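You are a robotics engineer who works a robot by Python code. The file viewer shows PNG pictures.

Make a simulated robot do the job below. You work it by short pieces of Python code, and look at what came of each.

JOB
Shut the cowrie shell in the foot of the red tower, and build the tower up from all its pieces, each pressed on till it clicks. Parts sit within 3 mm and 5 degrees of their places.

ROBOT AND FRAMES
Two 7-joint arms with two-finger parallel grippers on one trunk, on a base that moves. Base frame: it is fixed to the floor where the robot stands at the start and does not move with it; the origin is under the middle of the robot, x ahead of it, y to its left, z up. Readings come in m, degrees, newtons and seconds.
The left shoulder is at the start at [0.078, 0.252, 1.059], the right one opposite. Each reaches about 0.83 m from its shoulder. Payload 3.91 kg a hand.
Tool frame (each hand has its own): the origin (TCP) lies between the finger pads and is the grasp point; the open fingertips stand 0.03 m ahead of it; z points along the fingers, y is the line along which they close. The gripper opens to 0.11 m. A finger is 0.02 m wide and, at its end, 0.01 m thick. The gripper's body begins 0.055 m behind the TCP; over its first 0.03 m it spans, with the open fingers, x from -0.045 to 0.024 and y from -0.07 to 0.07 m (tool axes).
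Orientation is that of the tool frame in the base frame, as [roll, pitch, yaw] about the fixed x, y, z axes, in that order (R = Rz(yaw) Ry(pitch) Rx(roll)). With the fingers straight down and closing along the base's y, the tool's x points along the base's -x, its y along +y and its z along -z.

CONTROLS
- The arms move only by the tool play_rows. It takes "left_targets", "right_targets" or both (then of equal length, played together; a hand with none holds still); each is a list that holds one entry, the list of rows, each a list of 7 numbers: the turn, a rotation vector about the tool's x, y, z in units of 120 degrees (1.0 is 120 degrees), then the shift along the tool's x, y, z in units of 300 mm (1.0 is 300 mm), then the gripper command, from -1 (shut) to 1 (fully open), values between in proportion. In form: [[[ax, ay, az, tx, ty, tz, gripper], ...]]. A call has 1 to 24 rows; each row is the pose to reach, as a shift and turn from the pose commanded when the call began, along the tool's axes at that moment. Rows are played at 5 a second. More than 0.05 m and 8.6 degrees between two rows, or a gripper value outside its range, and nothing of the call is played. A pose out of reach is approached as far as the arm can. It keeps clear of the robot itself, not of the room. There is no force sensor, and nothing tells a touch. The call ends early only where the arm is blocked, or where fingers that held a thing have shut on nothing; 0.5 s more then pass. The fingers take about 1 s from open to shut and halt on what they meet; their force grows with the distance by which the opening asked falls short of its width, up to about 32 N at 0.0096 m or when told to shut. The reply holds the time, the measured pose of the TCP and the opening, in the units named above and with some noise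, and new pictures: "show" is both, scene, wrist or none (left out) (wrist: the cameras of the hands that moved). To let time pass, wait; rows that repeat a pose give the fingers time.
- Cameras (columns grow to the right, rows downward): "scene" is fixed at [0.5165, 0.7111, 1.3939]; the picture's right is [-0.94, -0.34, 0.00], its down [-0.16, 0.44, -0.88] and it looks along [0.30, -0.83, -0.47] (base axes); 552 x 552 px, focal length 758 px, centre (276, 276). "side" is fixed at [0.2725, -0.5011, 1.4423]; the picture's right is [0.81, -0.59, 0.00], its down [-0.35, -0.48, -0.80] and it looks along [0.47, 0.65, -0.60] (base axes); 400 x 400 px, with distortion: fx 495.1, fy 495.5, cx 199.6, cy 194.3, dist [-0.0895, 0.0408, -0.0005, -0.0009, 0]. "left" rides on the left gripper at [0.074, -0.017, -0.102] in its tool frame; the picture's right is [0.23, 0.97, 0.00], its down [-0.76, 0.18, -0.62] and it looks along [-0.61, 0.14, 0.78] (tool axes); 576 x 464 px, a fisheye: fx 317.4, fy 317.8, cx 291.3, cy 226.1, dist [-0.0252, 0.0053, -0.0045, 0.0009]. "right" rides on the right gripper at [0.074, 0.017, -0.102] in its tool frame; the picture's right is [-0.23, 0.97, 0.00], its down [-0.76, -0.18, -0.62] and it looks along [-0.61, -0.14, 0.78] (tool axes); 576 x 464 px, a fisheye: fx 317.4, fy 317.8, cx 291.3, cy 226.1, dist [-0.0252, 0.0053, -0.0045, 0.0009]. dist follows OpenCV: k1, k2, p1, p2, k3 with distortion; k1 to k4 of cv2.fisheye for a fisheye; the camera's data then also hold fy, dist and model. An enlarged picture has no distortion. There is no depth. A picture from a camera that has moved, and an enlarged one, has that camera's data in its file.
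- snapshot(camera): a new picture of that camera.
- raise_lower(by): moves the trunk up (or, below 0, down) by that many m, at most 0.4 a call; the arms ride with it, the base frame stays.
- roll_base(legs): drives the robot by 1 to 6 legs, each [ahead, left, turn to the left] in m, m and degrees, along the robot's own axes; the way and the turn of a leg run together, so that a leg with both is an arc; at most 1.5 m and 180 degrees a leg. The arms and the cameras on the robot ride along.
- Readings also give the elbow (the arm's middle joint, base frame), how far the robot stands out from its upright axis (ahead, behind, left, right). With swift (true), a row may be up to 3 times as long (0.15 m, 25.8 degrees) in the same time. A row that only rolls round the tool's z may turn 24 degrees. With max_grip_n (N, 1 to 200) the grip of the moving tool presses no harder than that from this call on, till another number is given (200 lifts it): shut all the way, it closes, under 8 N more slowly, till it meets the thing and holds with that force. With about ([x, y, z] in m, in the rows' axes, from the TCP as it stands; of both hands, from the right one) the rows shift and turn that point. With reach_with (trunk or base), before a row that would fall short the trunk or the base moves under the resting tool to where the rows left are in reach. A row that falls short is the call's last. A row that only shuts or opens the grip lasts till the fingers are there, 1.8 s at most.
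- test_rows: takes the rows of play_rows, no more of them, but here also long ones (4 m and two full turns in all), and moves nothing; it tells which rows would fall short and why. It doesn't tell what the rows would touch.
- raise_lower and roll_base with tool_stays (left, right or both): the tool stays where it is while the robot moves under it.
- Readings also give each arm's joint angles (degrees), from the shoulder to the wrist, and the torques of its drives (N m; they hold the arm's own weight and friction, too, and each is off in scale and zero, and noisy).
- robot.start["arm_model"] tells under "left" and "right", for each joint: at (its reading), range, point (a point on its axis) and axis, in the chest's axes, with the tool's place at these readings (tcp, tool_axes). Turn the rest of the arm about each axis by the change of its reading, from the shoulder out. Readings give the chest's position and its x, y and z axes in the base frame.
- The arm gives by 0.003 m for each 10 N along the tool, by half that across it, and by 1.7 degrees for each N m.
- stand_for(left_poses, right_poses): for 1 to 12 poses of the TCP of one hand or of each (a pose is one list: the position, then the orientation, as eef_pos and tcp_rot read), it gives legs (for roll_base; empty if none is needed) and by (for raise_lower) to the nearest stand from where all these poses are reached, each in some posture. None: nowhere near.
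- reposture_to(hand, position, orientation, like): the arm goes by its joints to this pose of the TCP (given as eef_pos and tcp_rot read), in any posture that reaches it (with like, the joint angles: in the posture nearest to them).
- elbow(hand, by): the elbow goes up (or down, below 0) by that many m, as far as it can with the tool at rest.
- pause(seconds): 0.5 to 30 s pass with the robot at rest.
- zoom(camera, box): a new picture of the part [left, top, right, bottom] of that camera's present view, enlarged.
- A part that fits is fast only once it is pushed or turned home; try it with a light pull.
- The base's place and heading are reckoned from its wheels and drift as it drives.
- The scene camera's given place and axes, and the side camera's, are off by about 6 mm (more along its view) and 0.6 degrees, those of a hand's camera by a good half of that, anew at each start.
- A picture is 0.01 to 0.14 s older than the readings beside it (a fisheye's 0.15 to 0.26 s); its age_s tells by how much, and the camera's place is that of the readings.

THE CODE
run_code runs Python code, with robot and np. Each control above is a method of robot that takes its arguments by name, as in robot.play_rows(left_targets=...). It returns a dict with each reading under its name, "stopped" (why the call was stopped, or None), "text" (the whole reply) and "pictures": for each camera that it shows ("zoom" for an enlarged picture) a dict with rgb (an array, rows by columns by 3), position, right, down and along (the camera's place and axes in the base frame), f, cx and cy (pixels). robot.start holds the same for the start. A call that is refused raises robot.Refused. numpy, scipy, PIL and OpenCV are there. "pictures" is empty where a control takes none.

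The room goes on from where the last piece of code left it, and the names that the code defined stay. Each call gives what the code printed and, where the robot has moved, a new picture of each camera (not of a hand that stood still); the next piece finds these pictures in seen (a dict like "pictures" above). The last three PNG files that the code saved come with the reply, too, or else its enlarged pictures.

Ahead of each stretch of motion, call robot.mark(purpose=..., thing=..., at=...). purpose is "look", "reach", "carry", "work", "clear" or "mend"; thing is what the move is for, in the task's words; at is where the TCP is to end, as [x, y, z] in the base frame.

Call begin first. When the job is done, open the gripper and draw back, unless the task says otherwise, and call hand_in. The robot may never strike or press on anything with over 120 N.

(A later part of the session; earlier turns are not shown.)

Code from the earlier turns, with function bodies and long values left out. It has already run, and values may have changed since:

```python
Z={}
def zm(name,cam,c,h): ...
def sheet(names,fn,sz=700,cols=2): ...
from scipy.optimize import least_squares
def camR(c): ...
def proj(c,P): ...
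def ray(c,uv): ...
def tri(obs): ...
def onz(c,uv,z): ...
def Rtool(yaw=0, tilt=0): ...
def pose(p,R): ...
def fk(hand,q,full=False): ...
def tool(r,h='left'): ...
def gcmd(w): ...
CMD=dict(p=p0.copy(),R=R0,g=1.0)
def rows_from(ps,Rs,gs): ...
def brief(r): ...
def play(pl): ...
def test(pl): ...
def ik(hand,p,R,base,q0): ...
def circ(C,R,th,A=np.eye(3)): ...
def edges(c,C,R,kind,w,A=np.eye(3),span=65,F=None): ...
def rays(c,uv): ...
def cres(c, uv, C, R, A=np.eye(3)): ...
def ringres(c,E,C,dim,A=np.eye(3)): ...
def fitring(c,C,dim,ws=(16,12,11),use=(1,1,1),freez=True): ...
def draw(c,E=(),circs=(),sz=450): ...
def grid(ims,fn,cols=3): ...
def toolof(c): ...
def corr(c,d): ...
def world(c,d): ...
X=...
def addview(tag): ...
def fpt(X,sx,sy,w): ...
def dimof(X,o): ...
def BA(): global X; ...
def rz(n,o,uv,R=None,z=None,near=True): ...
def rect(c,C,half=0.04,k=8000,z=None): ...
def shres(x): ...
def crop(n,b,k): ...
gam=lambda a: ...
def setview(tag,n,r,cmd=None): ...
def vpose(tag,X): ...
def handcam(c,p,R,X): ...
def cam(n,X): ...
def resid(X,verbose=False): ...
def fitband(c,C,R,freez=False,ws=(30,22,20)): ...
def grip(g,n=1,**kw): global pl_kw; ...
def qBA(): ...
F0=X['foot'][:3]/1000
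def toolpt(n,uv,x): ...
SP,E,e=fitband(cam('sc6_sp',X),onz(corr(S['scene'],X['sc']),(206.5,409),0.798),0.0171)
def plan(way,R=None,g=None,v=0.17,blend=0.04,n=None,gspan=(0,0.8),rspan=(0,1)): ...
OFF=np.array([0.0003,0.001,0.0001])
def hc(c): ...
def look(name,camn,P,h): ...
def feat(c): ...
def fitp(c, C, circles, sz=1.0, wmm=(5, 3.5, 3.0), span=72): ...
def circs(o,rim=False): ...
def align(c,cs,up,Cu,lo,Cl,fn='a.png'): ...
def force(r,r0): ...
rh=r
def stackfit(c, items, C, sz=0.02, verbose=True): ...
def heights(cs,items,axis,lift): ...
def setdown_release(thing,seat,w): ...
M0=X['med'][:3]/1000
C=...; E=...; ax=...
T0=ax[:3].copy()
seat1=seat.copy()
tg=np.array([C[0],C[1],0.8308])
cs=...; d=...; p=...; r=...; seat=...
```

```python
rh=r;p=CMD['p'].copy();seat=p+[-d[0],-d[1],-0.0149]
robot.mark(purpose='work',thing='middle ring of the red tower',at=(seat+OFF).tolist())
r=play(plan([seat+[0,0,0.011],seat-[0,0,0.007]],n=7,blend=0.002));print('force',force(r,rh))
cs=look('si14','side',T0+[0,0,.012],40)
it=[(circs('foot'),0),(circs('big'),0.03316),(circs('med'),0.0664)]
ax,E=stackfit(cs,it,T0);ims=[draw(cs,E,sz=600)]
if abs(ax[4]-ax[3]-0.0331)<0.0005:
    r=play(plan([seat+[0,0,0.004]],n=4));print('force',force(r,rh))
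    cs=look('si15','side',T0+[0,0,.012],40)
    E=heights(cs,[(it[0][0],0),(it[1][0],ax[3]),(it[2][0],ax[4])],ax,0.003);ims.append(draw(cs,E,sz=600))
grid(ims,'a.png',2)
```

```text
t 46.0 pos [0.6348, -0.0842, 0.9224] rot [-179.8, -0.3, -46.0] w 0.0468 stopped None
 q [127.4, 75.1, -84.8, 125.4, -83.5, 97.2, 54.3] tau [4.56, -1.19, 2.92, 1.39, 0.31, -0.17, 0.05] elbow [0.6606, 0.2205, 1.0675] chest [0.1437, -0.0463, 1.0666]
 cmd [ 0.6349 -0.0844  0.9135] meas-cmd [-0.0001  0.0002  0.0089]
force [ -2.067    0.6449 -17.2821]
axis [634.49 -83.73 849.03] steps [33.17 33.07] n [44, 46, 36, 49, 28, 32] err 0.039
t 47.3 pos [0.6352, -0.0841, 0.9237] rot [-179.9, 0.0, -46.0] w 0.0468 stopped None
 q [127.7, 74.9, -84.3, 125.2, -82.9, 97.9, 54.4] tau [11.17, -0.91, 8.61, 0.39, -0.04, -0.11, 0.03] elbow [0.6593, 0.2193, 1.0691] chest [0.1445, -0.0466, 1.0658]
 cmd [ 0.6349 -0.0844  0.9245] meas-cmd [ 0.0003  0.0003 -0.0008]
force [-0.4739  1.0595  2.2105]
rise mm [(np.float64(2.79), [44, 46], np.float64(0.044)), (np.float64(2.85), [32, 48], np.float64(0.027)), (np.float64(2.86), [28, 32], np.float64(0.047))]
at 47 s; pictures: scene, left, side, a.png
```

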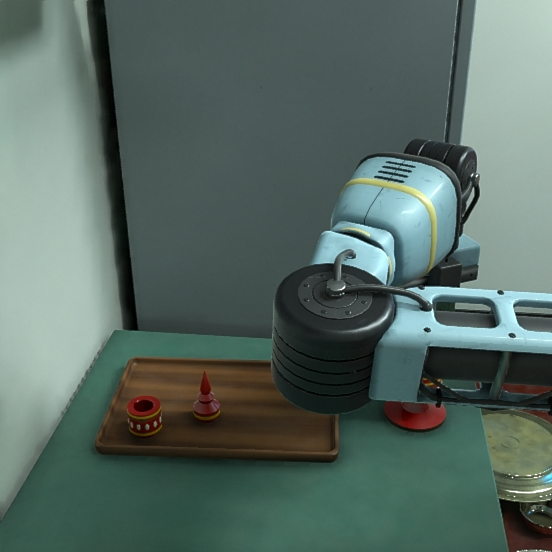

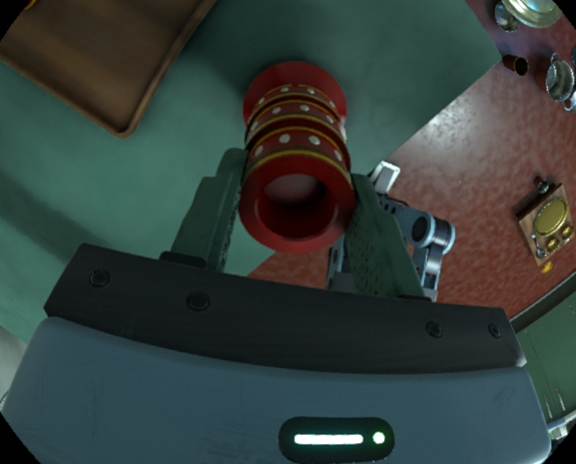

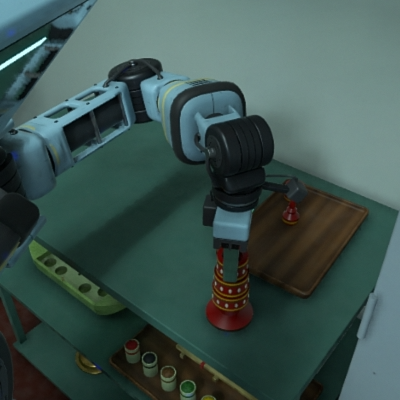

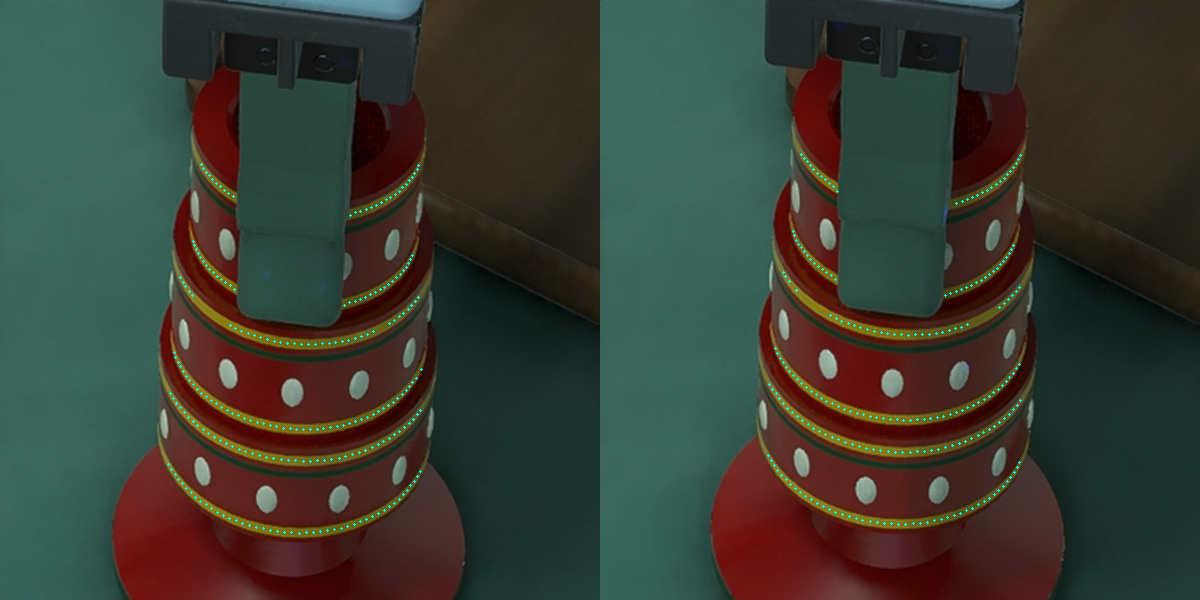

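```python
S0=X['small'][:3]/1000
cc=look('sc15','scene',(S0+SP)/2,56)
C,E,e=fitp(cc,S0,circs('small',True),0.02);print('small',(C-S0)*1000,[len(x) for x in E],e)
C2,E,e=fitband(cc,SP,0.0171);print('spire',C2,len(E),e)
assert np.linalg.norm(C-S0)<0.002 and np.linalg.norm(C2-SP)<0.002
r=setdown_release('middle ring of the red tower',seat,0.061)
p=CMD['p'].copy();seat2=seat.copy()
if r['left_grip_width']>0.057:
    robot.mark(purpose='reach',thing='narrowest ring of the red tower',at=[S0[0],S0[1],0.831])
    pl=plan([[p[0],p[1],0.982],np.array([S0[0],S0[1],0.94])-OFF,np.array([S0[0],S0[1],0.868])-OFF],n=17,blend=[(0.032,0.04),(0.05,0.045)]);print(pl[0])
    r=play(pl)
    c=look('l16','left',S0-[0,0,.005],70);C,E,e=fitp(c,S0,circs('small',True));print((C-S0)*1000,[len(x) for x in E],e)
    cs=look('si16','side',T0+[0,0,.012],42);ax,E2=stackfit(cs,[(circs('foot'),0),(circs('big'),0.03316),(circs('med',True),0.0663)],T0)
    grid([draw(c,E,sz=576),draw(cs,E2,sz=576)],'a.png',2)
```

```text
small [-0.0886  0.1973  0.0062] [41, 50, 70] 0.023172496862285813
spire [0.8824 0.027  0.798 ] 50 0.013846905538299427
t 47.8 pos [0.6354, -0.0836, 0.9215] rot [180.0, -0.1, -46.0] w 0.0468 stopped None
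 q [127.3, 75.0, -84.4, 125.3, -83.3, 97.5, 54.4] tau [9.3, -0.81, 7.11, 0.28, -0.25, -0.32, 0.14] elbow [0.6601, 0.2208, 1.0692] chest [0.1443, -0.0466, 1.0658]
 cmd [ 0.6349 -0.0844  0.9202] meas-cmd [0.0005 0.0008 0.0013]
t 48.4 pos [0.6348, -0.0841, 0.9212] rot [-179.9, -0.1, -46.0] w 0.0611 stopped None
 q [127.2, 75.0, -84.5, 125.4, -83.4, 97.3, 54.4] tau [10.41, 0.21, 8.11, 0.61, -0.11, -0.14, 0.03] elbow [0.6601, 0.2208, 1.0692] chest [0.1444, -0.0466, 1.0658]
 cmd [ 0.6349 -0.0844  0.9202] meas-cmd [-0.0001  0.0003  0.001 ]
[[ 0.6349 -0.0844  0.9383]
 [ 0.637  -0.0833  0.9633]
 [ 0.6595 -0.0715  0.9778]
 [ 0.6907 -0.0551  0.9744]
 [ 0.7244 -0.0374  0.9697]
 [ 0.7594 -0.0189  0.9649]
 [ 0.7948 -0.0003  0.9601]
 [ 0.8294  0.0179  0.9554]
 [ 0.8624  0.0352  0.9509]
 [ 0.8928  0.0512  0.9467]
 [ 0.9193  0.0652  0.9396]
 [ 0.9366  0.0743  0.9223]
 [ 0.9421  0.0772  0.9018]
 [ 0.9424  0.0773  0.8856]
 [ 0.9424  0.0773  0.8748]
 [ 0.9424  0.0773  0.8692]
 [ 0.9424  0.0773  0.8679]]
t 52.1 pos [0.9419, 0.0786, 0.8678] rot [-179.9, -0.1, -46.0] w 0.0611 stopped None
 q [119.3, 73.4, -85.4, 55.0, -91.7, 90.7, -14.9] tau [12.34, 0.9, 6.98, 1.46, 0.02, -0.19, 0.12] elbow [0.6637, 0.2103, 1.0552] chest [0.145, -0.0466, 1.0702]
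 cmd [0.9424 0.0773 0.8679] meas-cmd [-0.0005  0.0013 -0.0001]
[ 0.6512  1.0961 -1.5727] [47, 48, 68] 0.029303438109364994
axis [634.57 -83.72 849.03] steps [33.21 33.05] n [44, 45, 43, 44, 47, 50, 70] err 0.034
at 52 s; pictures: scene, left, side, a.png
```

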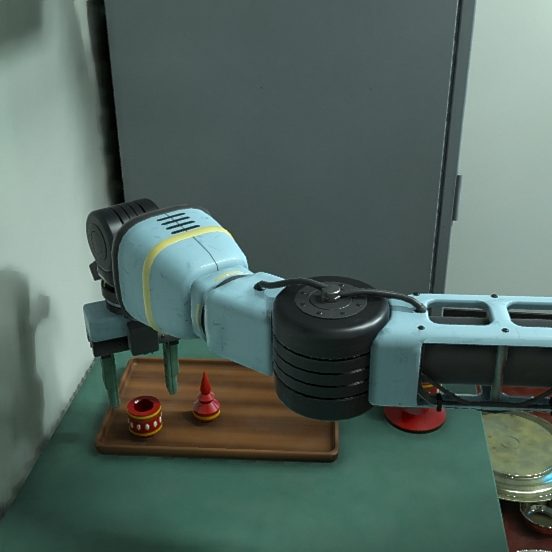

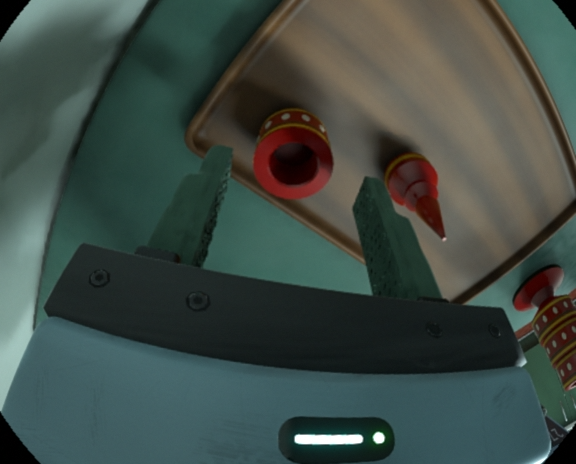

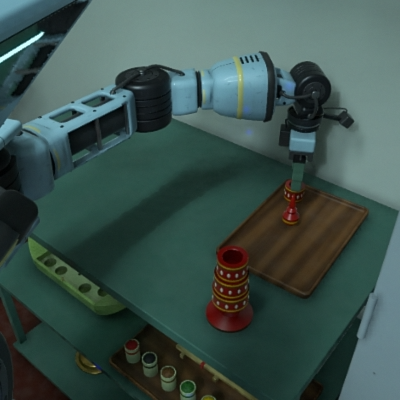

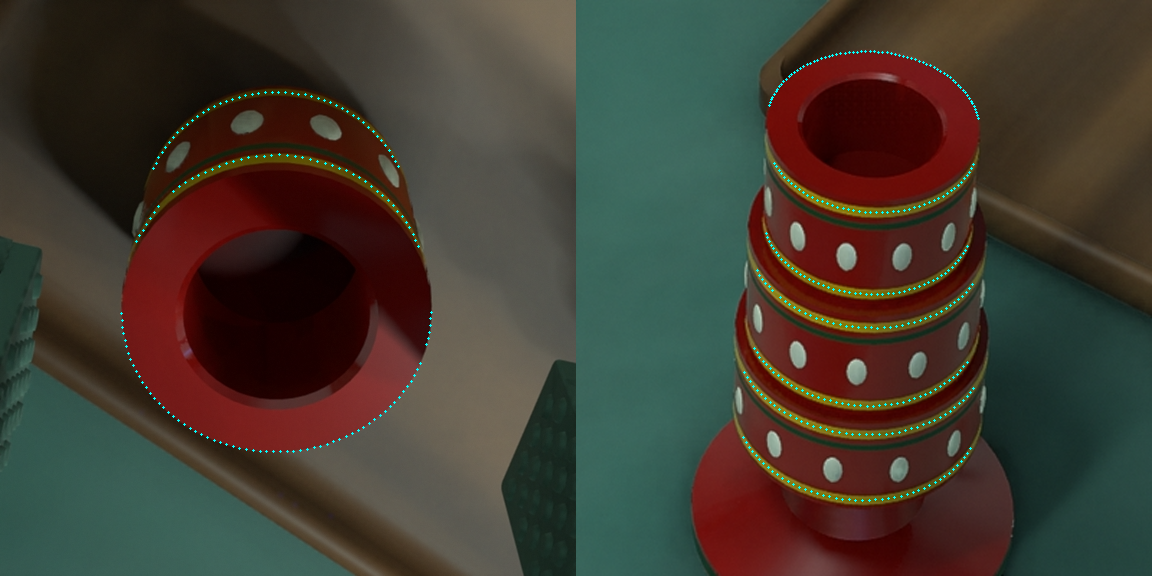

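```python
T0=ax[:3].copy()
tg=np.array([C[0],C[1],0.8303])
robot.mark(purpose='reach',thing='narrowest ring of the red tower',at=tg.tolist())
r=play(plan([tg-OFF],n=4))
r=grip(-1)
if 0.036<r['left_grip_width']<0.044:
    p=CMD['p'].copy();seat=seat2+[0,0,0.0331]
    robot.mark(purpose='carry',thing='narrowest ring of the red tower',at=(seat+OFF).tolist())
    pl=plan([[p[0],p[1],0.952],seat+[0,0,0.04],seat+[0,0,0.015]],n=18,blend=[(0.06,0.06),(0.04,0.02)]);print(pl[0])
    r=play(pl)
    c=look('l17','left',T0+[0,0,.088],105);cs=look('si17','side',T0+[0,0,.068],38)
    d,res=align(c,cs,circs('small',True),CMD['p']+OFF-[0,0,.0053],circs('med'),T0+[0,0,.06626])
```

```text
t 53.1 pos [0.9434, 0.0808, 0.8314] rot [-179.9, -0.1, -46.0] w 0.0611 stopped None
 q [114.4, 72.9, -85.9, 54.1, -89.8, 85.6, -15.4] tau [12.67, 2.07, 6.84, 0.88, -0.01, -0.23, 0.11] elbow [0.6637, 0.2116, 1.0411] chest [0.1451, -0.0466, 1.0702]
 cmd [0.943  0.0784 0.8302] meas-cmd [0.0004 0.0024 0.0012]
t 54.2 pos [0.9434, 0.0807, 0.8314] rot [-179.9, -0.1, -46.0] w 0.0399 stopped None
 q [114.3, 72.9, -85.9, 54.1, -89.8, 85.6, -15.4] tau [12.28, 2.2, 6.97, 0.86, -0.03, -0.14, 0.04] elbow [0.6637, 0.2116, 1.0411] chest [0.1451, -0.0466, 1.0702]
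 cmd [0.943  0.0784 0.8302] meas-cmd [0.0004 0.0023 0.0012]
[[ 0.943   0.0784  0.8476]
 [ 0.943   0.0784  0.8717]
 [ 0.9427  0.0782  0.9013]
 [ 0.9337  0.0735  0.9331]
 [ 0.9081  0.06    0.9546]
 [ 0.8747  0.0423  0.9612]
 [ 0.8403  0.0241  0.9659]
 [ 0.8063  0.0061  0.9705]
 [ 0.7734 -0.0112  0.9749]
 [ 0.7424 -0.0276  0.9791]
 [ 0.714  -0.0426  0.9829]
 [ 0.6889 -0.0559  0.9863]
 [ 0.6675 -0.0672  0.9892]
 [ 0.6501 -0.0764  0.9892]
 [ 0.6383 -0.0826  0.9836]
 [ 0.635  -0.0844  0.9748]
 [ 0.6349 -0.0844  0.9698]
 [ 0.6349 -0.0844  0.9686]]
t 58.2 pos [0.6361, -0.0839, 0.9686] rot [-179.9, -0.1, -46.0] w 0.0399 stopped None
 q [122.6, 72.8, -70.8, 123.1, -79.2, 106.1, 55.3] tau [10.35, -0.27, 7.93, -0.07, -0.16, -0.26, 0.09] elbow [0.6618, 0.2105, 1.0714] chest [0.1451, -0.0466, 1.0702]
 cmd [ 0.6349 -0.0844  0.9686] meas-cmd [0.0012 0.0005 0.    ]
upper [635.53 -83.8  964.5 ] lower [634.2  -83.37 914.63] diff [ 1.33 -0.43 49.87] [43, 37, 56, 28, 48] 0.042 0.028
upper [635.91 -83.24 963.4 ] lower [634.57 -83.7  915.29] diff [ 1.34  0.46 48.11] [27, 27, 47, 50] 0.022 0.03
offset from both cameras, mm [ 0.8249 -0.1297]
at 58 s; pictures: scene, left, side, a.png
```

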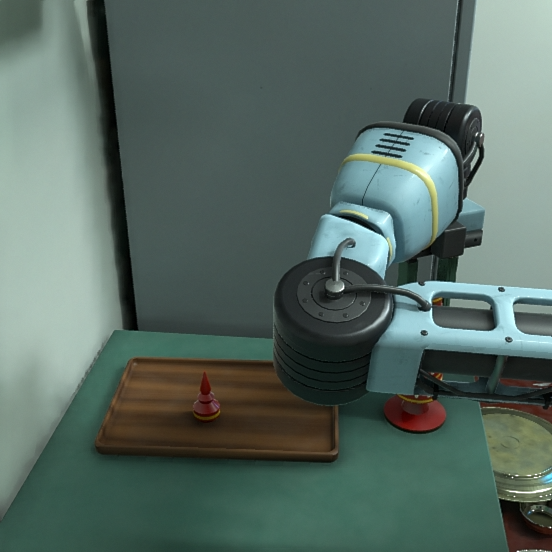

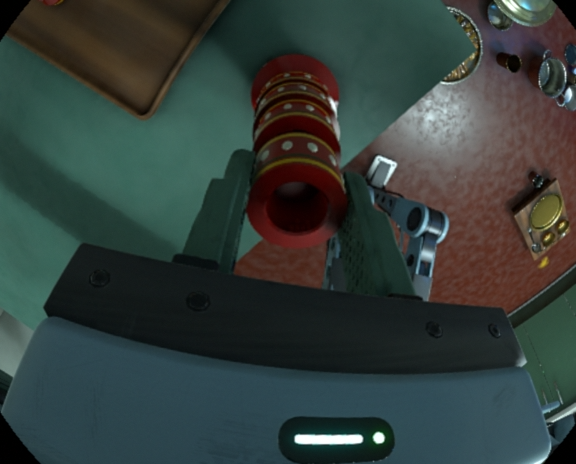

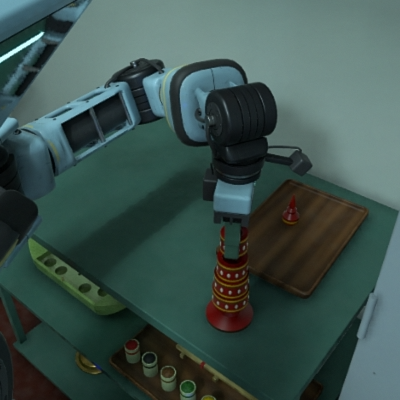

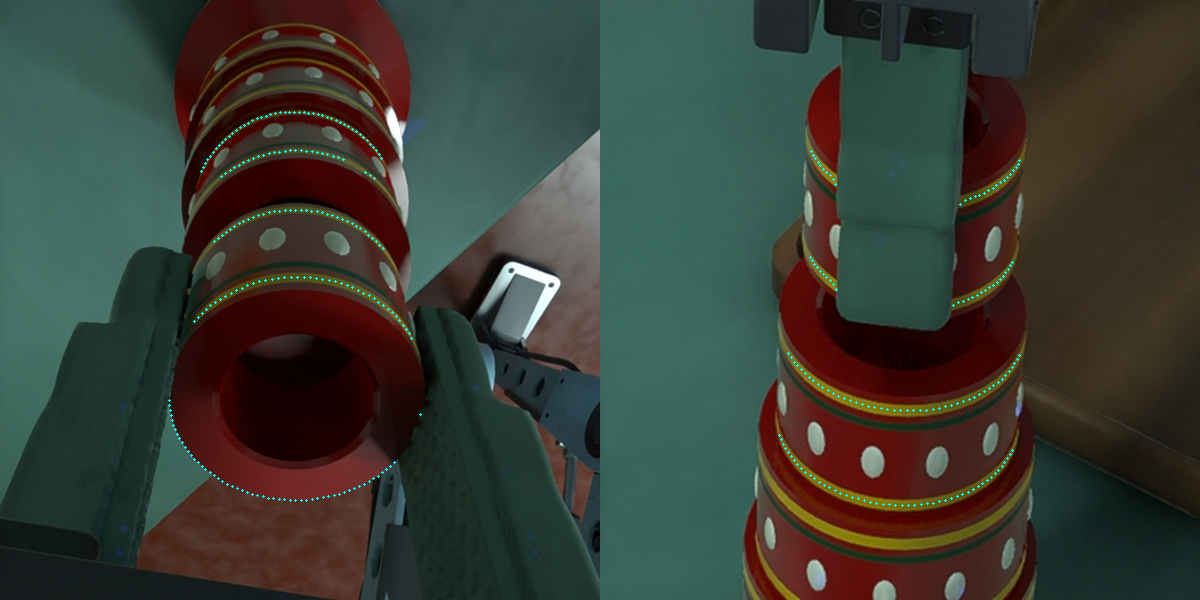

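```python
rh=r;p=CMD['p'].copy();seat=p+[-d[0],-d[1],-0.0157]
robot.mark(purpose='work',thing='narrowest ring of the red tower',at=(seat+OFF).tolist())
r=play(plan([seat+[0,0,0.012],seat-[0,0,0.007]],n=7,blend=0.002));print('force',force(r,rh))
cs=look('si18','side',T0+[0,0,.028],46)
it=[(circs('foot'),0),(circs('big'),0.03316),(circs('med'),0.0663),(circs('small'),0.0995)]
ax,E=stackfit(cs,it,T0);ims=[draw(cs,E,sz=600)]
if abs(ax[5]-ax[4]-0.0331)<0.0005:
    r=play(plan([seat+[0,0,0.004]],n=4));print('force',force(r,rh))
    cs=look('si19','side',T0+[0,0,.028],46)
    E=heights(cs,[(i[0],h) for i,h in zip(it,np.r_[0,ax[3:]])],ax,0.003);ims.append(draw(cs,E,sz=600))
grid(ims,'a.png',2)
```

```text
t 59.7 pos [0.6341, -0.0839, 0.9542] rot [-180.0, -0.3, -46.0] w 0.0399 stopped None
 q [120.3, 73.5, -71.4, 124.1, -81.2, 104.0, 55.2] tau [5.13, 0.01, 2.97, 1.04, 0.02, -0.4, 0.07] elbow [0.663, 0.2114, 1.064] chest [0.144, -0.0464, 1.0704]
 cmd [ 0.6341 -0.0843  0.9459] meas-cmd [0.     0.0004 0.0083]
force [ -1.0909   1.2401 -15.8789]
axis [634.39 -83.81 849.03] steps [33.15 32.99 32.91] n [45, 45, 43, 48, 44, 50, 25, 28] err 0.04
t 60.7 pos [0.6352, -0.0833, 0.9547] rot [-179.9, -0.1, -46.0] w 0.0399 stopped None
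 q [120.6, 73.3, -71.0, 124.0, -80.7, 104.5, 55.3] tau [11.24, 0.38, 8.16, -0.09, 0.01, -0.03, 0.04] elbow [0.6622, 0.2136, 1.0644] chest [0.1456, -0.0456, 1.0708]
 cmd [ 0.6341 -0.0843  0.9569] meas-cmd [ 0.0011  0.001  -0.0022]
force [-0.0659  2.0443  2.4469]
rise mm [(np.float64(2.41), [45, 45], np.float64(0.026)), (np.float64(2.45), [42, 48], np.float64(0.032)), (np.float64(2.48), [42, 49], np.float64(0.032)), (np.float64(2.44), [25, 28], np.float64(0.051))]
at 61 s; pictures: scene, left, side, a.png
```

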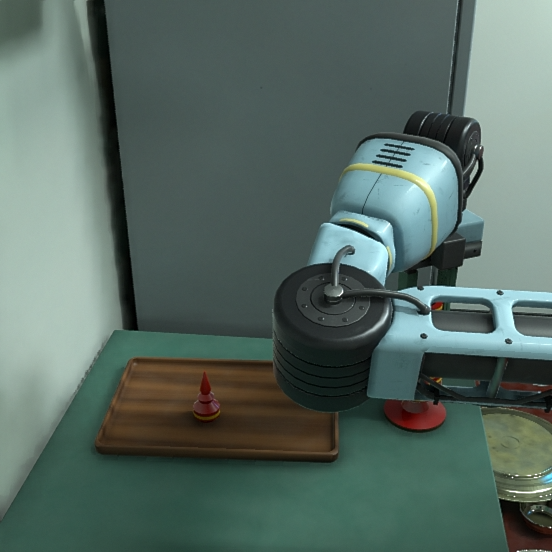

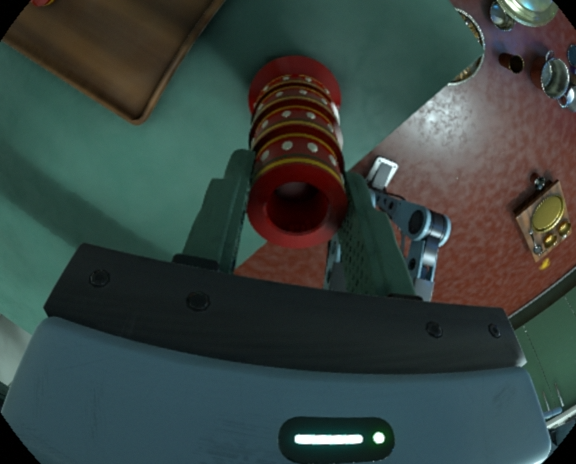

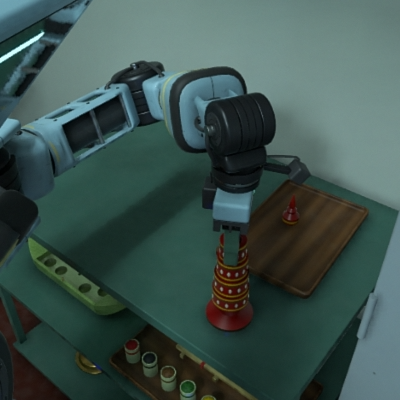

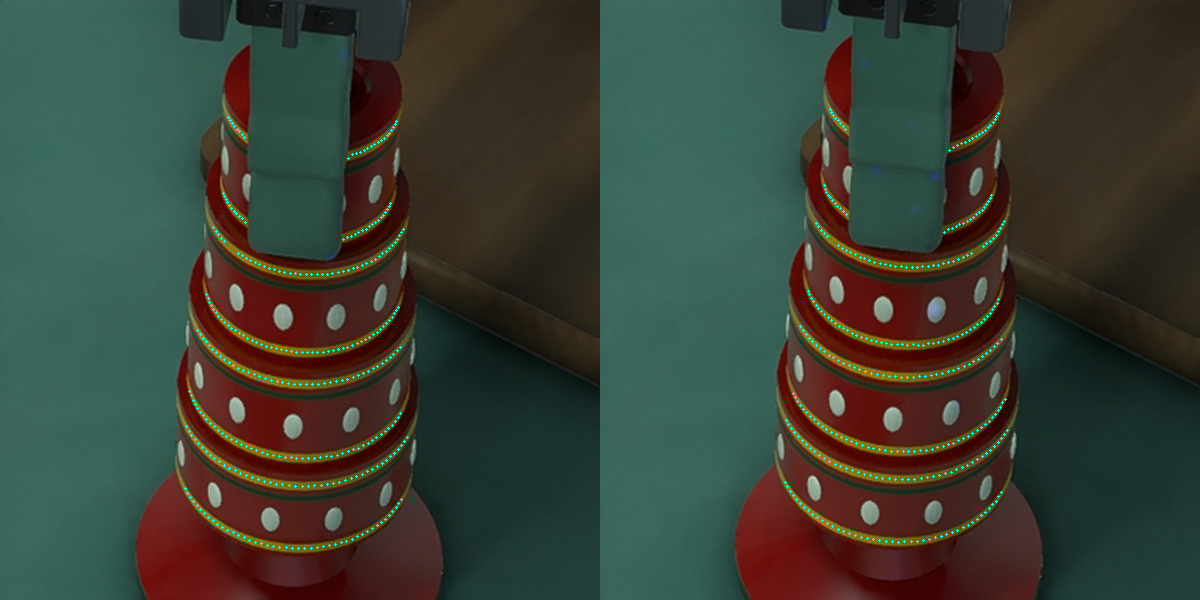

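```python
cc=look('sc19','scene',SP+[0,0,.02],46);C2,E,e=fitband(cc,SP,0.0171);print('spire',C2,len(E),e)
cs=look('si19s','side',SP+[0,0,.02],30);C3,E,e=fitband(cs,SP,0.0171);print('spire',C3,len(E),e)
assert np.linalg.norm(C2-SP)<0.002
SP=(C2+C3)/2
way=lambda p:[[p[0],p[1],1.014],np.array([SP[0],SP[1],0.945])-OFF,np.array([SP[0],SP[1],0.855])-OFF]
t=robot.test_rows(left_targets=[rows_from(*plan(way(CMD['p']),n=15,blend=[(0.032,0.04),(0.05,0.04)]))])['text'];print(t)
assert t.startswith('every row')
r=setdown_release('narrowest ring of the red tower',seat,0.055)
seat3=seat.copy()
if r['left_grip_width']>0.051:
    robot.mark(purpose='reach',thing='spire of the red tower',at=[SP[0],SP[1],0.825])
    pl=plan(way(CMD['p']),n=15,blend=[(0.032,0.04),(0.05,0.04)]);print(pl[0])
    r=play(pl)
    c=look('l20','left',SP+[0,0,.025],75);C,E,e=fitp(c,SP,[('band',0.0171,0)],0.5,wmm=(6,4,4));print((C-SP)*1000,[len(x) for x in E],e)
    cs=look('si20','side',T0+[0,0,.028],48);it[3]=(circs('small',True),0.099);ax,E2=stackfit(cs,it,T0)
    cc=look('sc20','scene',SP+[0,0,.025],46)
    grid([draw(c,E,sz=576),draw(cs,E2,sz=576),draw(cc,sz=576)],'a.png',3)
```

```text
spire [0.8823 0.027  0.798 ] 50 0.012429849530625097
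spire [0.8824 0.0262 0.798 ] 50 0.030899006197085334
every row is in reach
t 61.3 pos [0.6338, -0.082, 0.9543] rot [-179.9, -0.1, -46.0] w 0.0399 stopped None
 q [120.3, 73.4, -71.1, 124.1, -81.0, 104.2, 55.2] tau [9.61, 0.33, 7.32, -0.14, -0.24, -0.28, 0.06] elbow [0.6626, 0.212, 1.0642] chest [0.1456, -0.0456, 1.0708]
 cmd [ 0.6341 -0.0843  0.9526] meas-cmd [-0.0003  0.0023  0.0017]
t 62.3 pos [0.6344, -0.0821, 0.9542] rot [-179.9, -0.1, -46.0] w 0.0548 stopped None
 q [120.1, 73.5, -71.2, 124.2, -81.1, 104.1, 55.2] tau [10.78, 0.98, 7.58, 0.34, -0.04, -0.15, 0.13] elbow [0.6626, 0.212, 1.0642] chest [0.1455, -0.0456, 1.0708]
 cmd [ 0.6341 -0.0843  0.9526] meas-cmd [0.0003 0.0022 0.0016]
[[ 0.6341 -0.0843  0.9713]
 [ 0.6373 -0.0829  0.9974]
 [ 0.6645 -0.0708  1.0053]
 [ 0.6974 -0.0562  0.9964]
 [ 0.7325 -0.0407  0.9866]
 [ 0.7683 -0.0248  0.9766]
 [ 0.8035 -0.0092  0.9668]
 [ 0.8369  0.0056  0.9575]
 [ 0.8654  0.0182  0.9436]
 [ 0.8804  0.0249  0.9192]
 [ 0.8821  0.0256  0.8946]
 [ 0.8821  0.0256  0.8758]
 [ 0.8821  0.0256  0.8631]
 [ 0.8821  0.0256  0.8565]
 [ 0.8821  0.0256  0.8549]]
t 65.5 pos [0.8822, 0.0271, 0.8557] rot [-179.9, 0.0, -46.0] w 0.0548 stopped None
 q [106.2, 77.1, -72.4, 76.0, -94.0, 91.0, 1.9] tau [11.51, 4.03, 8.32, 1.28, -0.06, -0.29, 0.01] elbow [0.6532, 0.2339, 1.0404] chest [0.1445, -0.0455, 1.0726]
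 cmd [0.8821 0.0256 0.8549] meas-cmd [0.0001 0.0015 0.0008]
[ 1.4457  0.2788 -1.0405] [48] 0.06924014969767758
axis [634.62 -83.68 849.03] steps [33.23 33.05 33.04] n [44, 44, 43, 48, 47, 49, 48, 49, 70] err 0.042
at 65 s; pictures: scene, left, side, a.png
```

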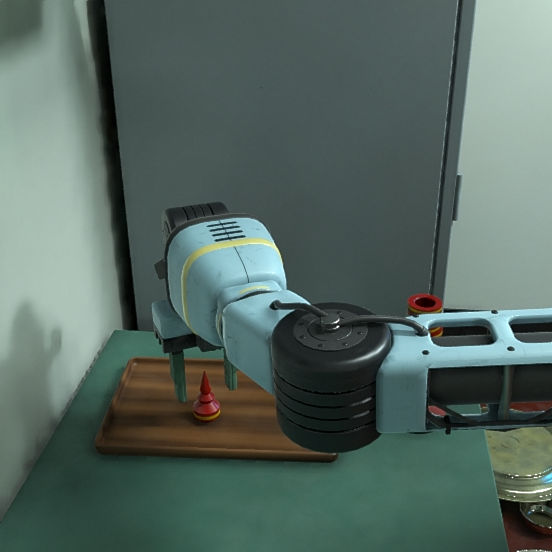

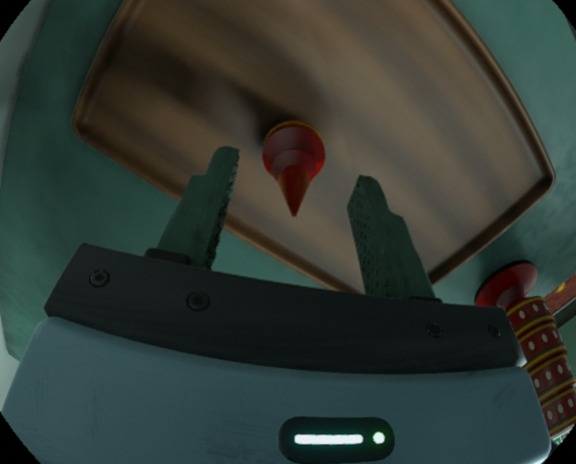

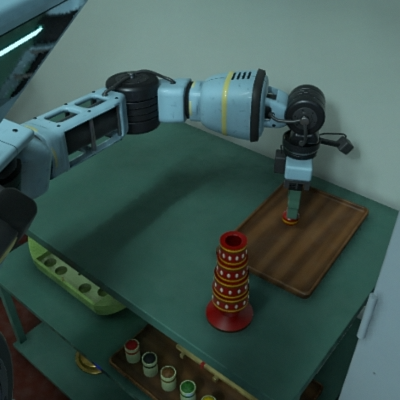

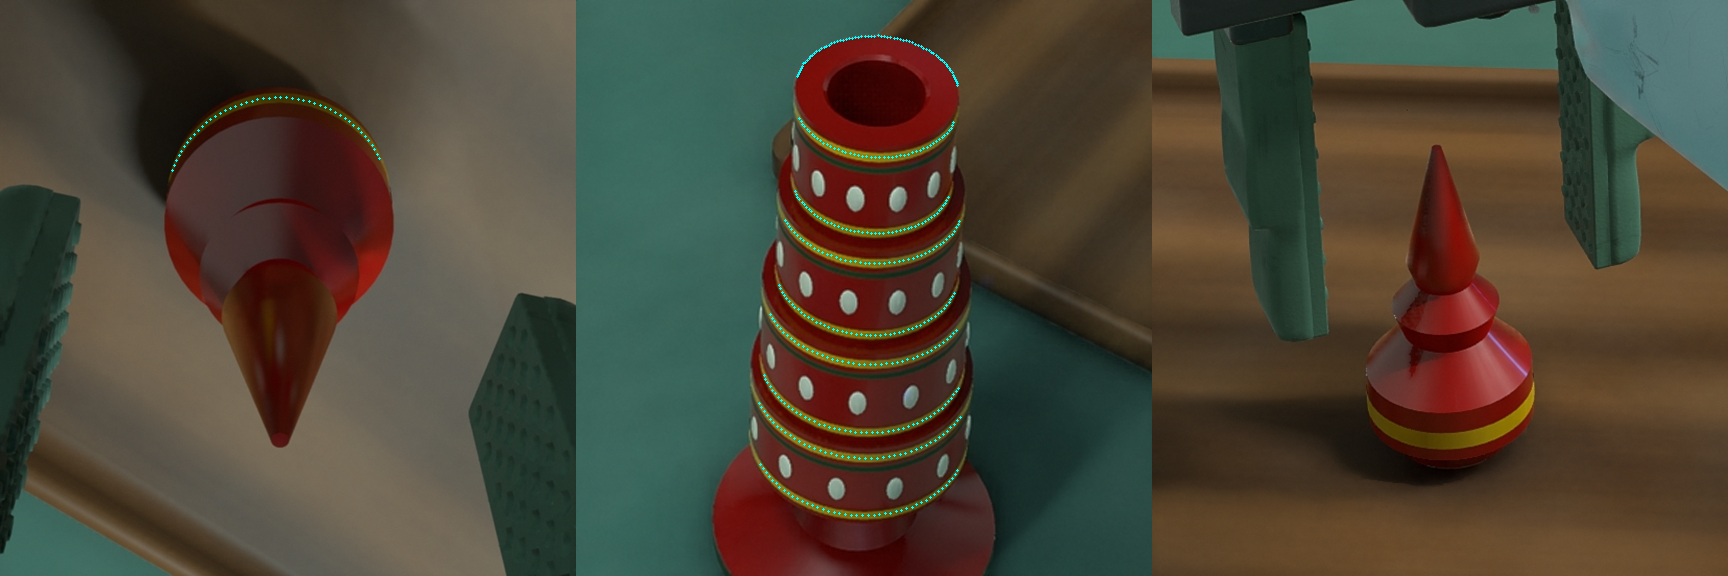

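```python
T0=ax[:3].copy();HS=np.r_[0,ax[3:]]
HT=X['tip'][2]/1000-0.798
print('spire profile',[rz('sc_sp','tip',(215,v),R=R_) for v,R_ in ((341,.0169),(362,.0171),(379,.0171),(391.5,.0169))],HT)
s=least_squares(lambda x:np.r_[cres(c,E[0],x,0.0171)*1000,(proj(c,x+[0,0,HT])[0]-(280,440))/3],C,x_scale=1e-3);print((s.x-SP)*1000,s.fun[-2:]);C=s.x
assert np.linalg.norm(C-SP)<0.003
tg=np.array([C[0],C[1],np.clip(C[2]+0.0274,0.824,0.8255)]);print(tg)
robot.mark(purpose='reach',thing='spire of the red tower',at=tg.tolist())
r=play(plan([tg-OFF],n=4))
r=grip(-1)
c=look('l21','left',SP+[0,0,.025],90);cc=look('sc21','scene',SP+[0,0,.025],46)
grid([draw(c,sz=576),draw(cc,sz=576)],'b.png',2)
if 0.030<r['left_grip_width']<0.037:
    p=CMD['p'].copy();seat=np.array([seat3[0]+0.0002,seat3[1],0.9803])
    pl=plan([[p[0],p[1],0.93],seat+[0,0,0.042],seat+[0,0,0.015]],n=16,blend=[(0.08,0.07),(0.05,0.022)]);print(pl[0])
    t=robot.test_rows(left_targets=[rows_from(*pl)])['text'];print(t)
```

```text
spire profile [np.float64(804.5419750089344), np.float64(799.6586640389503), np.float64(795.5771202560178), np.float64(792.426134304401)] 0.05960964674343405
[ 0.354   1.0057 -4.8497] [ 0.0016 -0.0243]
Traceback (most recent call last):
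  File "code40", line 6, in <module>
    assert np.linalg.norm(C-SP)<0.003
           ^^^^^^^^^^^^^^^^^^^^^^^^^^
AssertionError
at 65 s; pictures: none, as the robot has not moved
```

```python
ims=[]
for nm,cc_ in (('hand',c),('scene',cc),('side',corr(Z['si19s'],X['si']))):
    ci=[('band',0.0171,0),('rim',0.0169,-0.0068)]
    C,E,e=fitp(cc_,SP,ci,1 if nm=='hand' else 0.02,wmm=(6,4,4));print(nm,(C-SP)*1000,[len(x) for x in E],e)
    ims.append(draw(cc_,E,[(C+[0,0,HT],0.001),(C+[0,0,0.0068],0.0169)],sz=576))
grid(ims,'a.png',3)
print(Z['l20']['f'],Z['l20']['cx'],Z['l20']['cy'])
```

```text
hand [ 0.6135  0.7836 -3.8579] [48, 48] 0.03472098307097861
scene [-0.0775  0.3441  0.0013] [50, 23] 0.02822917308372614
side [ 0.0808 -0.3699  0.0025] [50, 35] 0.0892802169329353
1126.0 269.0 479.2
at 65 s; pictures: a.png
```

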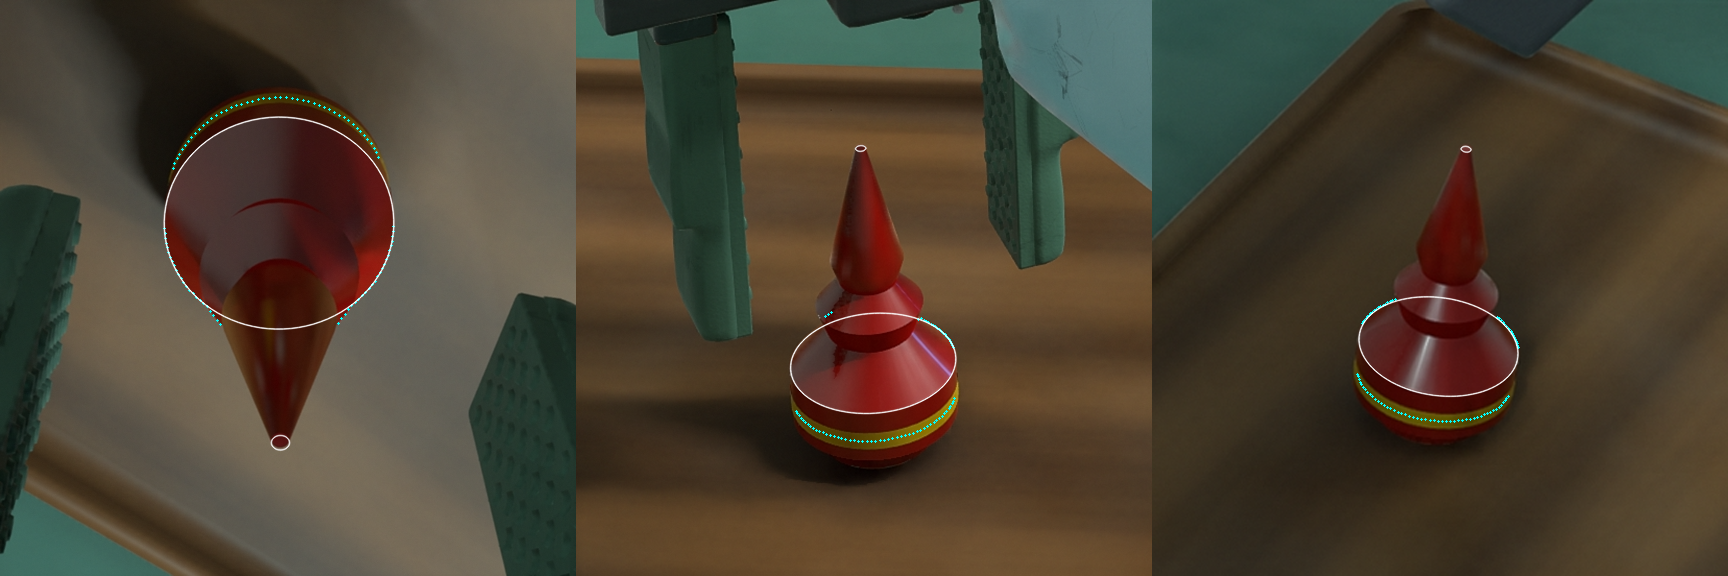

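```python
k=552/576
for sy,uv in ((-1,(176.5,334)),(1,(445,268.5))):
    P=CMD['p']+OFF+CMD['R'].apply(fpt(X,-1,sy,0.0548));u=proj(cc,P)[0];du=(proj(cc,P+[0,0,.001])[0]-u)
    print(np.array(uv)*k-u,du)
print(Z['l20']['age_s'],Z['sc20']['age_s'],toolof(Z['l20'])[0]-CMD['p'])
```

```text
[ 3.0458 -6.5163] [-0.287  -3.9071]
[ 4.6968 -6.154 ] [-0.1604 -3.8592]
0.22 0.095 [ 0.0016  0.0026 -0.0004]
at 65 s; pictures: none, as the robot has not moved
```

```python
tg=np.array([SP[0]+0.0005,SP[1]+0.0008,0.8243])
robot.mark(purpose='reach',thing='spire of the red tower',at=tg.tolist())
r=play(plan([tg-OFF],n=4))
r=grip(-1)
c=look('l21','left',SP+[0,0,.025],90);cc=look('sc21','scene',SP+[0,0,.025],46)
spc=[('band',0.0171,0),('rim',0.0169,-0.0068)]
C,E,e=fitp(c,SP,spc,1.5,wmm=(6,4,4));inhand=C-CMD['p']-OFF;print('band in hand',inhand*1000,[len(x) for x in E],e)
grid([draw(c,E,[(C+[0,0,HT],0.001)],sz=576),draw(cc,sz=576)],'b.png',2)
if 0.030<r['left_grip_width']<0.037 and -0.031<inhand[2]<-0.026:
    p=CMD['p'].copy();seat=np.array([seat3[0]+0.0002,seat3[1],T0[2]+HS[3]+0.0052-inhand[2]-0.0005])
    pl=plan([[p[0],p[1],0.93],seat+[0,0,0.042],seat+[0,0,0.015]],n=16,blend=[(0.08,0.07),(0.04,0.022)]);print(pl[0])
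    t=robot.test_rows(left_targets=[rows_from(*pl)])['text'];print(t)
```

```text
t 66.5 pos [0.8815, 0.027, 0.8249] rot [-179.9, -0.1, -46.0] w 0.0548 stopped None
 q [102.7, 76.7, -73.3, 75.5, -93.7, 86.5, 1.8] tau [11.67, 6.04, 8.25, 1.69, -0.08, -0.21, 0.09] elbow [0.6561, 0.2328, 1.0357] chest [0.1445, -0.0455, 1.0726]
 cmd [0.8826 0.0264 0.8242] meas-cmd [-0.0011  0.0006  0.0007]
t 67.3 pos [0.8815, 0.0269, 0.8248] rot [-179.9, -0.1, -46.0] w 0.0326 stopped None
 q [102.7, 76.7, -73.3, 75.5, -93.8, 86.5, 1.8] tau [11.98, 5.46, 8.64, 1.44, 0.0, -0.2, 0.0] elbow [0.6561, 0.2328, 1.0357] chest [0.1445, -0.0455, 1.0726]
 cmd [0.8826 0.0264 0.8242] meas-cmd [-0.0011  0.0005  0.0006]
band in hand [  0.3382  -0.1573 -25.9531] [43, 11] 0.017326707874952777
at 67 s; pictures: scene, left, side, b.png
```

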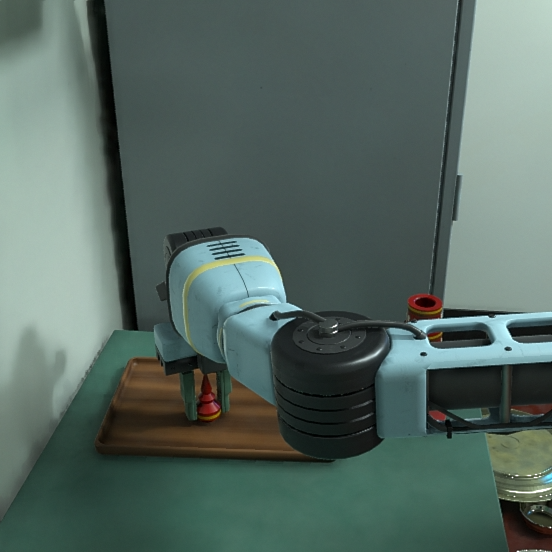

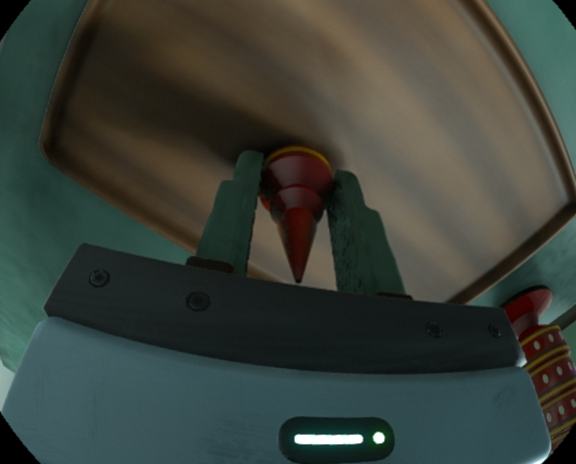

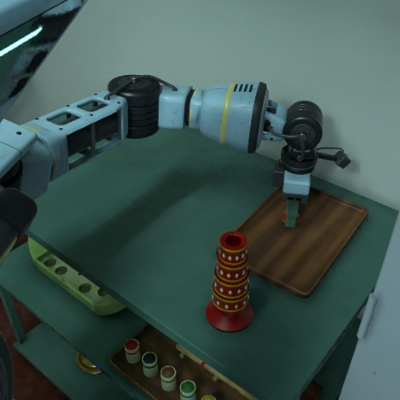

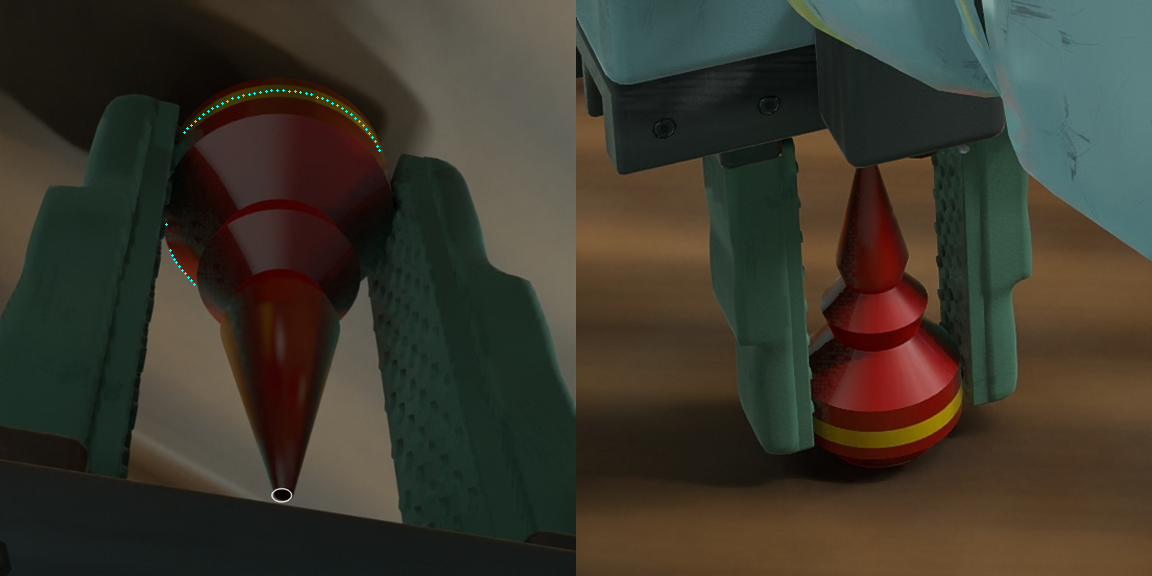

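```python
inhand[2]=-0.0264
p=CMD['p'].copy();seat=np.array([seat3[0]+0.0001,seat3[1],T0[2]+HS[3]+0.0052-inhand[2]-0.0005])
pl=plan([[p[0],p[1],0.935],seat+[0,0,0.042],seat+[0,0,0.015]],n=16,blend=[(0.08,0.07),(0.04,0.022)]);print(pl[0])
t=robot.test_rows(left_targets=[rows_from(*pl)])['text'];print(t)
if t.startswith('every row'):
    robot.mark(purpose='carry',thing='spire of the red tower',at=(seat+OFF).tolist())
    r=play(pl)
    c=look('l22','left',T0+[0,0,.125],95);cs=look('si22','side',T0+[0,0,.095],34)
    d,res=align(c,cs,spc,CMD['p']+OFF+inhand,circs('small'),T0+[0,0,HS[3]])
```

```text
[[ 0.8826  0.0264  0.8409]
 [ 0.8823  0.0263  0.8646]
 [ 0.8783  0.0245  0.8934]
 [ 0.8656  0.0188  0.9231]
 [ 0.8415  0.0081  0.9466]
 [ 0.8105 -0.0057  0.9601]
 [ 0.7786 -0.0199  0.9712]
 [ 0.7479 -0.0336  0.9819]
 [ 0.7192 -0.0464  0.9919]
 [ 0.6933 -0.0579  1.0009]
 [ 0.671  -0.0679  1.0086]
 [ 0.6523 -0.0762  1.0134]
 [ 0.6384 -0.0824  1.0106]
 [ 0.6343 -0.0843  1.0013]
 [ 0.6342 -0.0843  0.9958]
 [ 0.6342 -0.0843  0.9944]]
every row is in reach
t 70.8 pos [0.6343, -0.0839, 0.9939] rot [-179.9, -0.1, -46.0] w 0.0326 stopped None
 q [123.5, 71.3, -67.4, 121.7, -76.8, 109.8, 56.2] tau [10.53, 0.26, 6.65, -0.16, -0.17, -0.14, 0.04] elbow [0.6697, 0.2054, 1.0746] chest [0.1437, -0.0453, 1.0704]
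 cmd [ 0.6342 -0.0843  0.9944] meas-cmd [ 0.0001  0.0004 -0.0005]
upper [634.87 -83.56 968.81] lower [634.95 -83.41 948.19] diff [-0.08 -0.15 20.62] [39, 19, 30, 48] 0.024 0.023
upper [633.38 -84.39 968.15] lower [634.53 -83.76 948.35] diff [-1.15 -0.63 19.8 ] [24, 49, 50] 0.048 0.023
offset from both cameras, mm [-0.5053  0.1058]
at 71 s; pictures: scene, left, side, a.png
```

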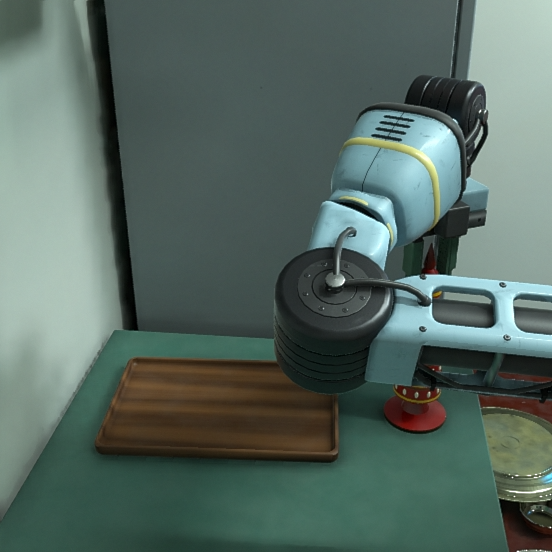

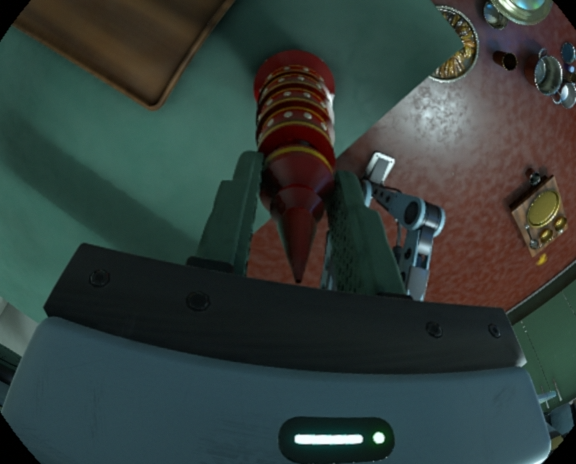

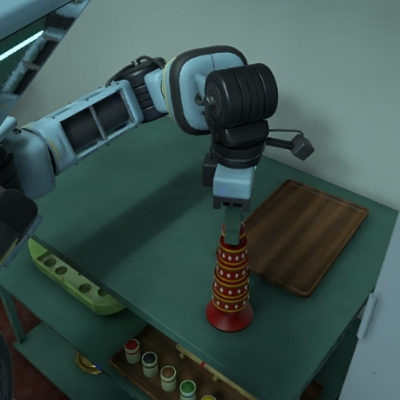

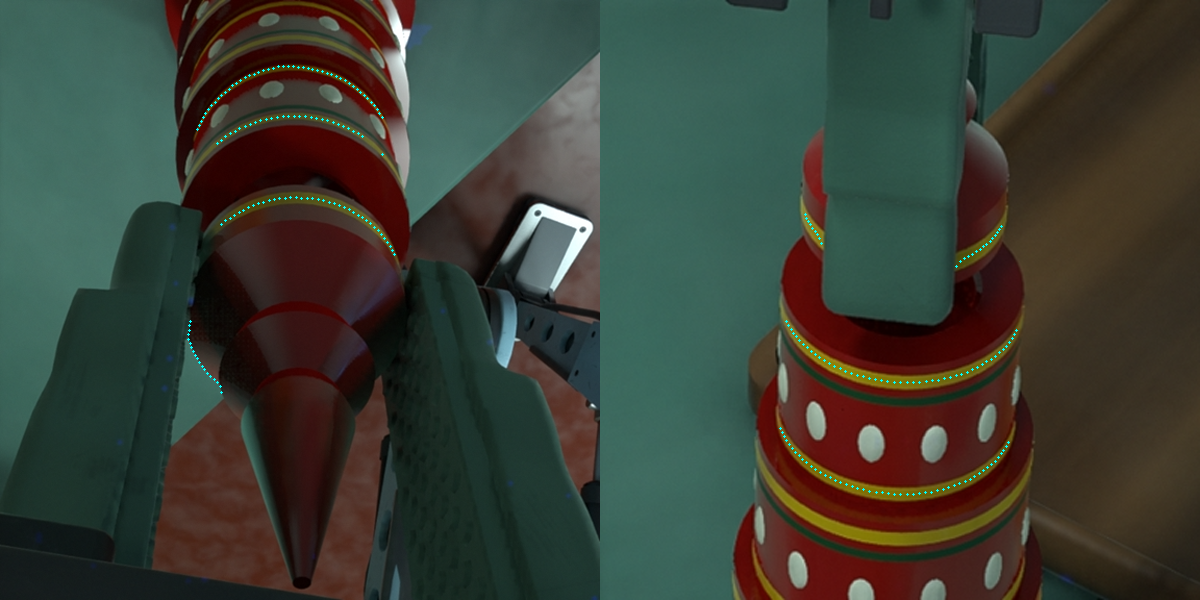

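```python
rh=r;p=CMD['p'].copy();seat=p+[0.00045,-0.0001,-0.014]
robot.mark(purpose='work',thing='spire of the red tower',at=(seat+OFF).tolist())
r=play(plan([seat+[0,0,0.011],seat-[0,0,0.007]],n=7,blend=0.0015));print('force',force(r,rh))
cs=look('si23','side',T0+[0,0,.085],34)
it2=[(circs('med'),0),(circs('small'),0.033),(spc[:1],0.0385)]
ax2,E=stackfit(cs,it2,T0+[0,0,HS[2]])
look('l23','left',T0+[0,0,.11],95);c=handcam(Z['l23'],seat+OFF+[0,0,.0005],CMD['R'].as_matrix(),X)
ax3,E3=stackfit(c,[(circs('small'),0),(spc[:1],0.0055)],T0+[0,0,HS[3]],1)
grid([draw(cs,E,sz=650),draw(c,E3,sz=650)],'a.png',2)
```

```text
t 72.3 pos [0.6348, -0.0832, 0.9813] rot [180.0, -0.3, -46.0] w 0.0326 stopped None
 q [121.6, 72.1, -67.9, 122.5, -78.5, 107.9, 55.7] tau [5.07, 0.0, 3.15, 1.18, -0.14, -0.52, 0.12] elbow [0.6641, 0.2064, 1.0702] chest [0.1424, -0.0454, 1.0715]
 cmd [ 0.6346 -0.0844  0.9734] meas-cmd [0.0002 0.0012 0.0079]
force [ -1.5326  -0.5099 -14.6795]
axis [634.37 -83.81 915.31] steps [32.82  5.15] n [41, 27, 33, 49, 24] err 0.045
axis [634.79 -83.23 948.45] steps [5.24] n [23, 49, 37] err 0.052
at 72 s; pictures: scene, left, side, a.png
```

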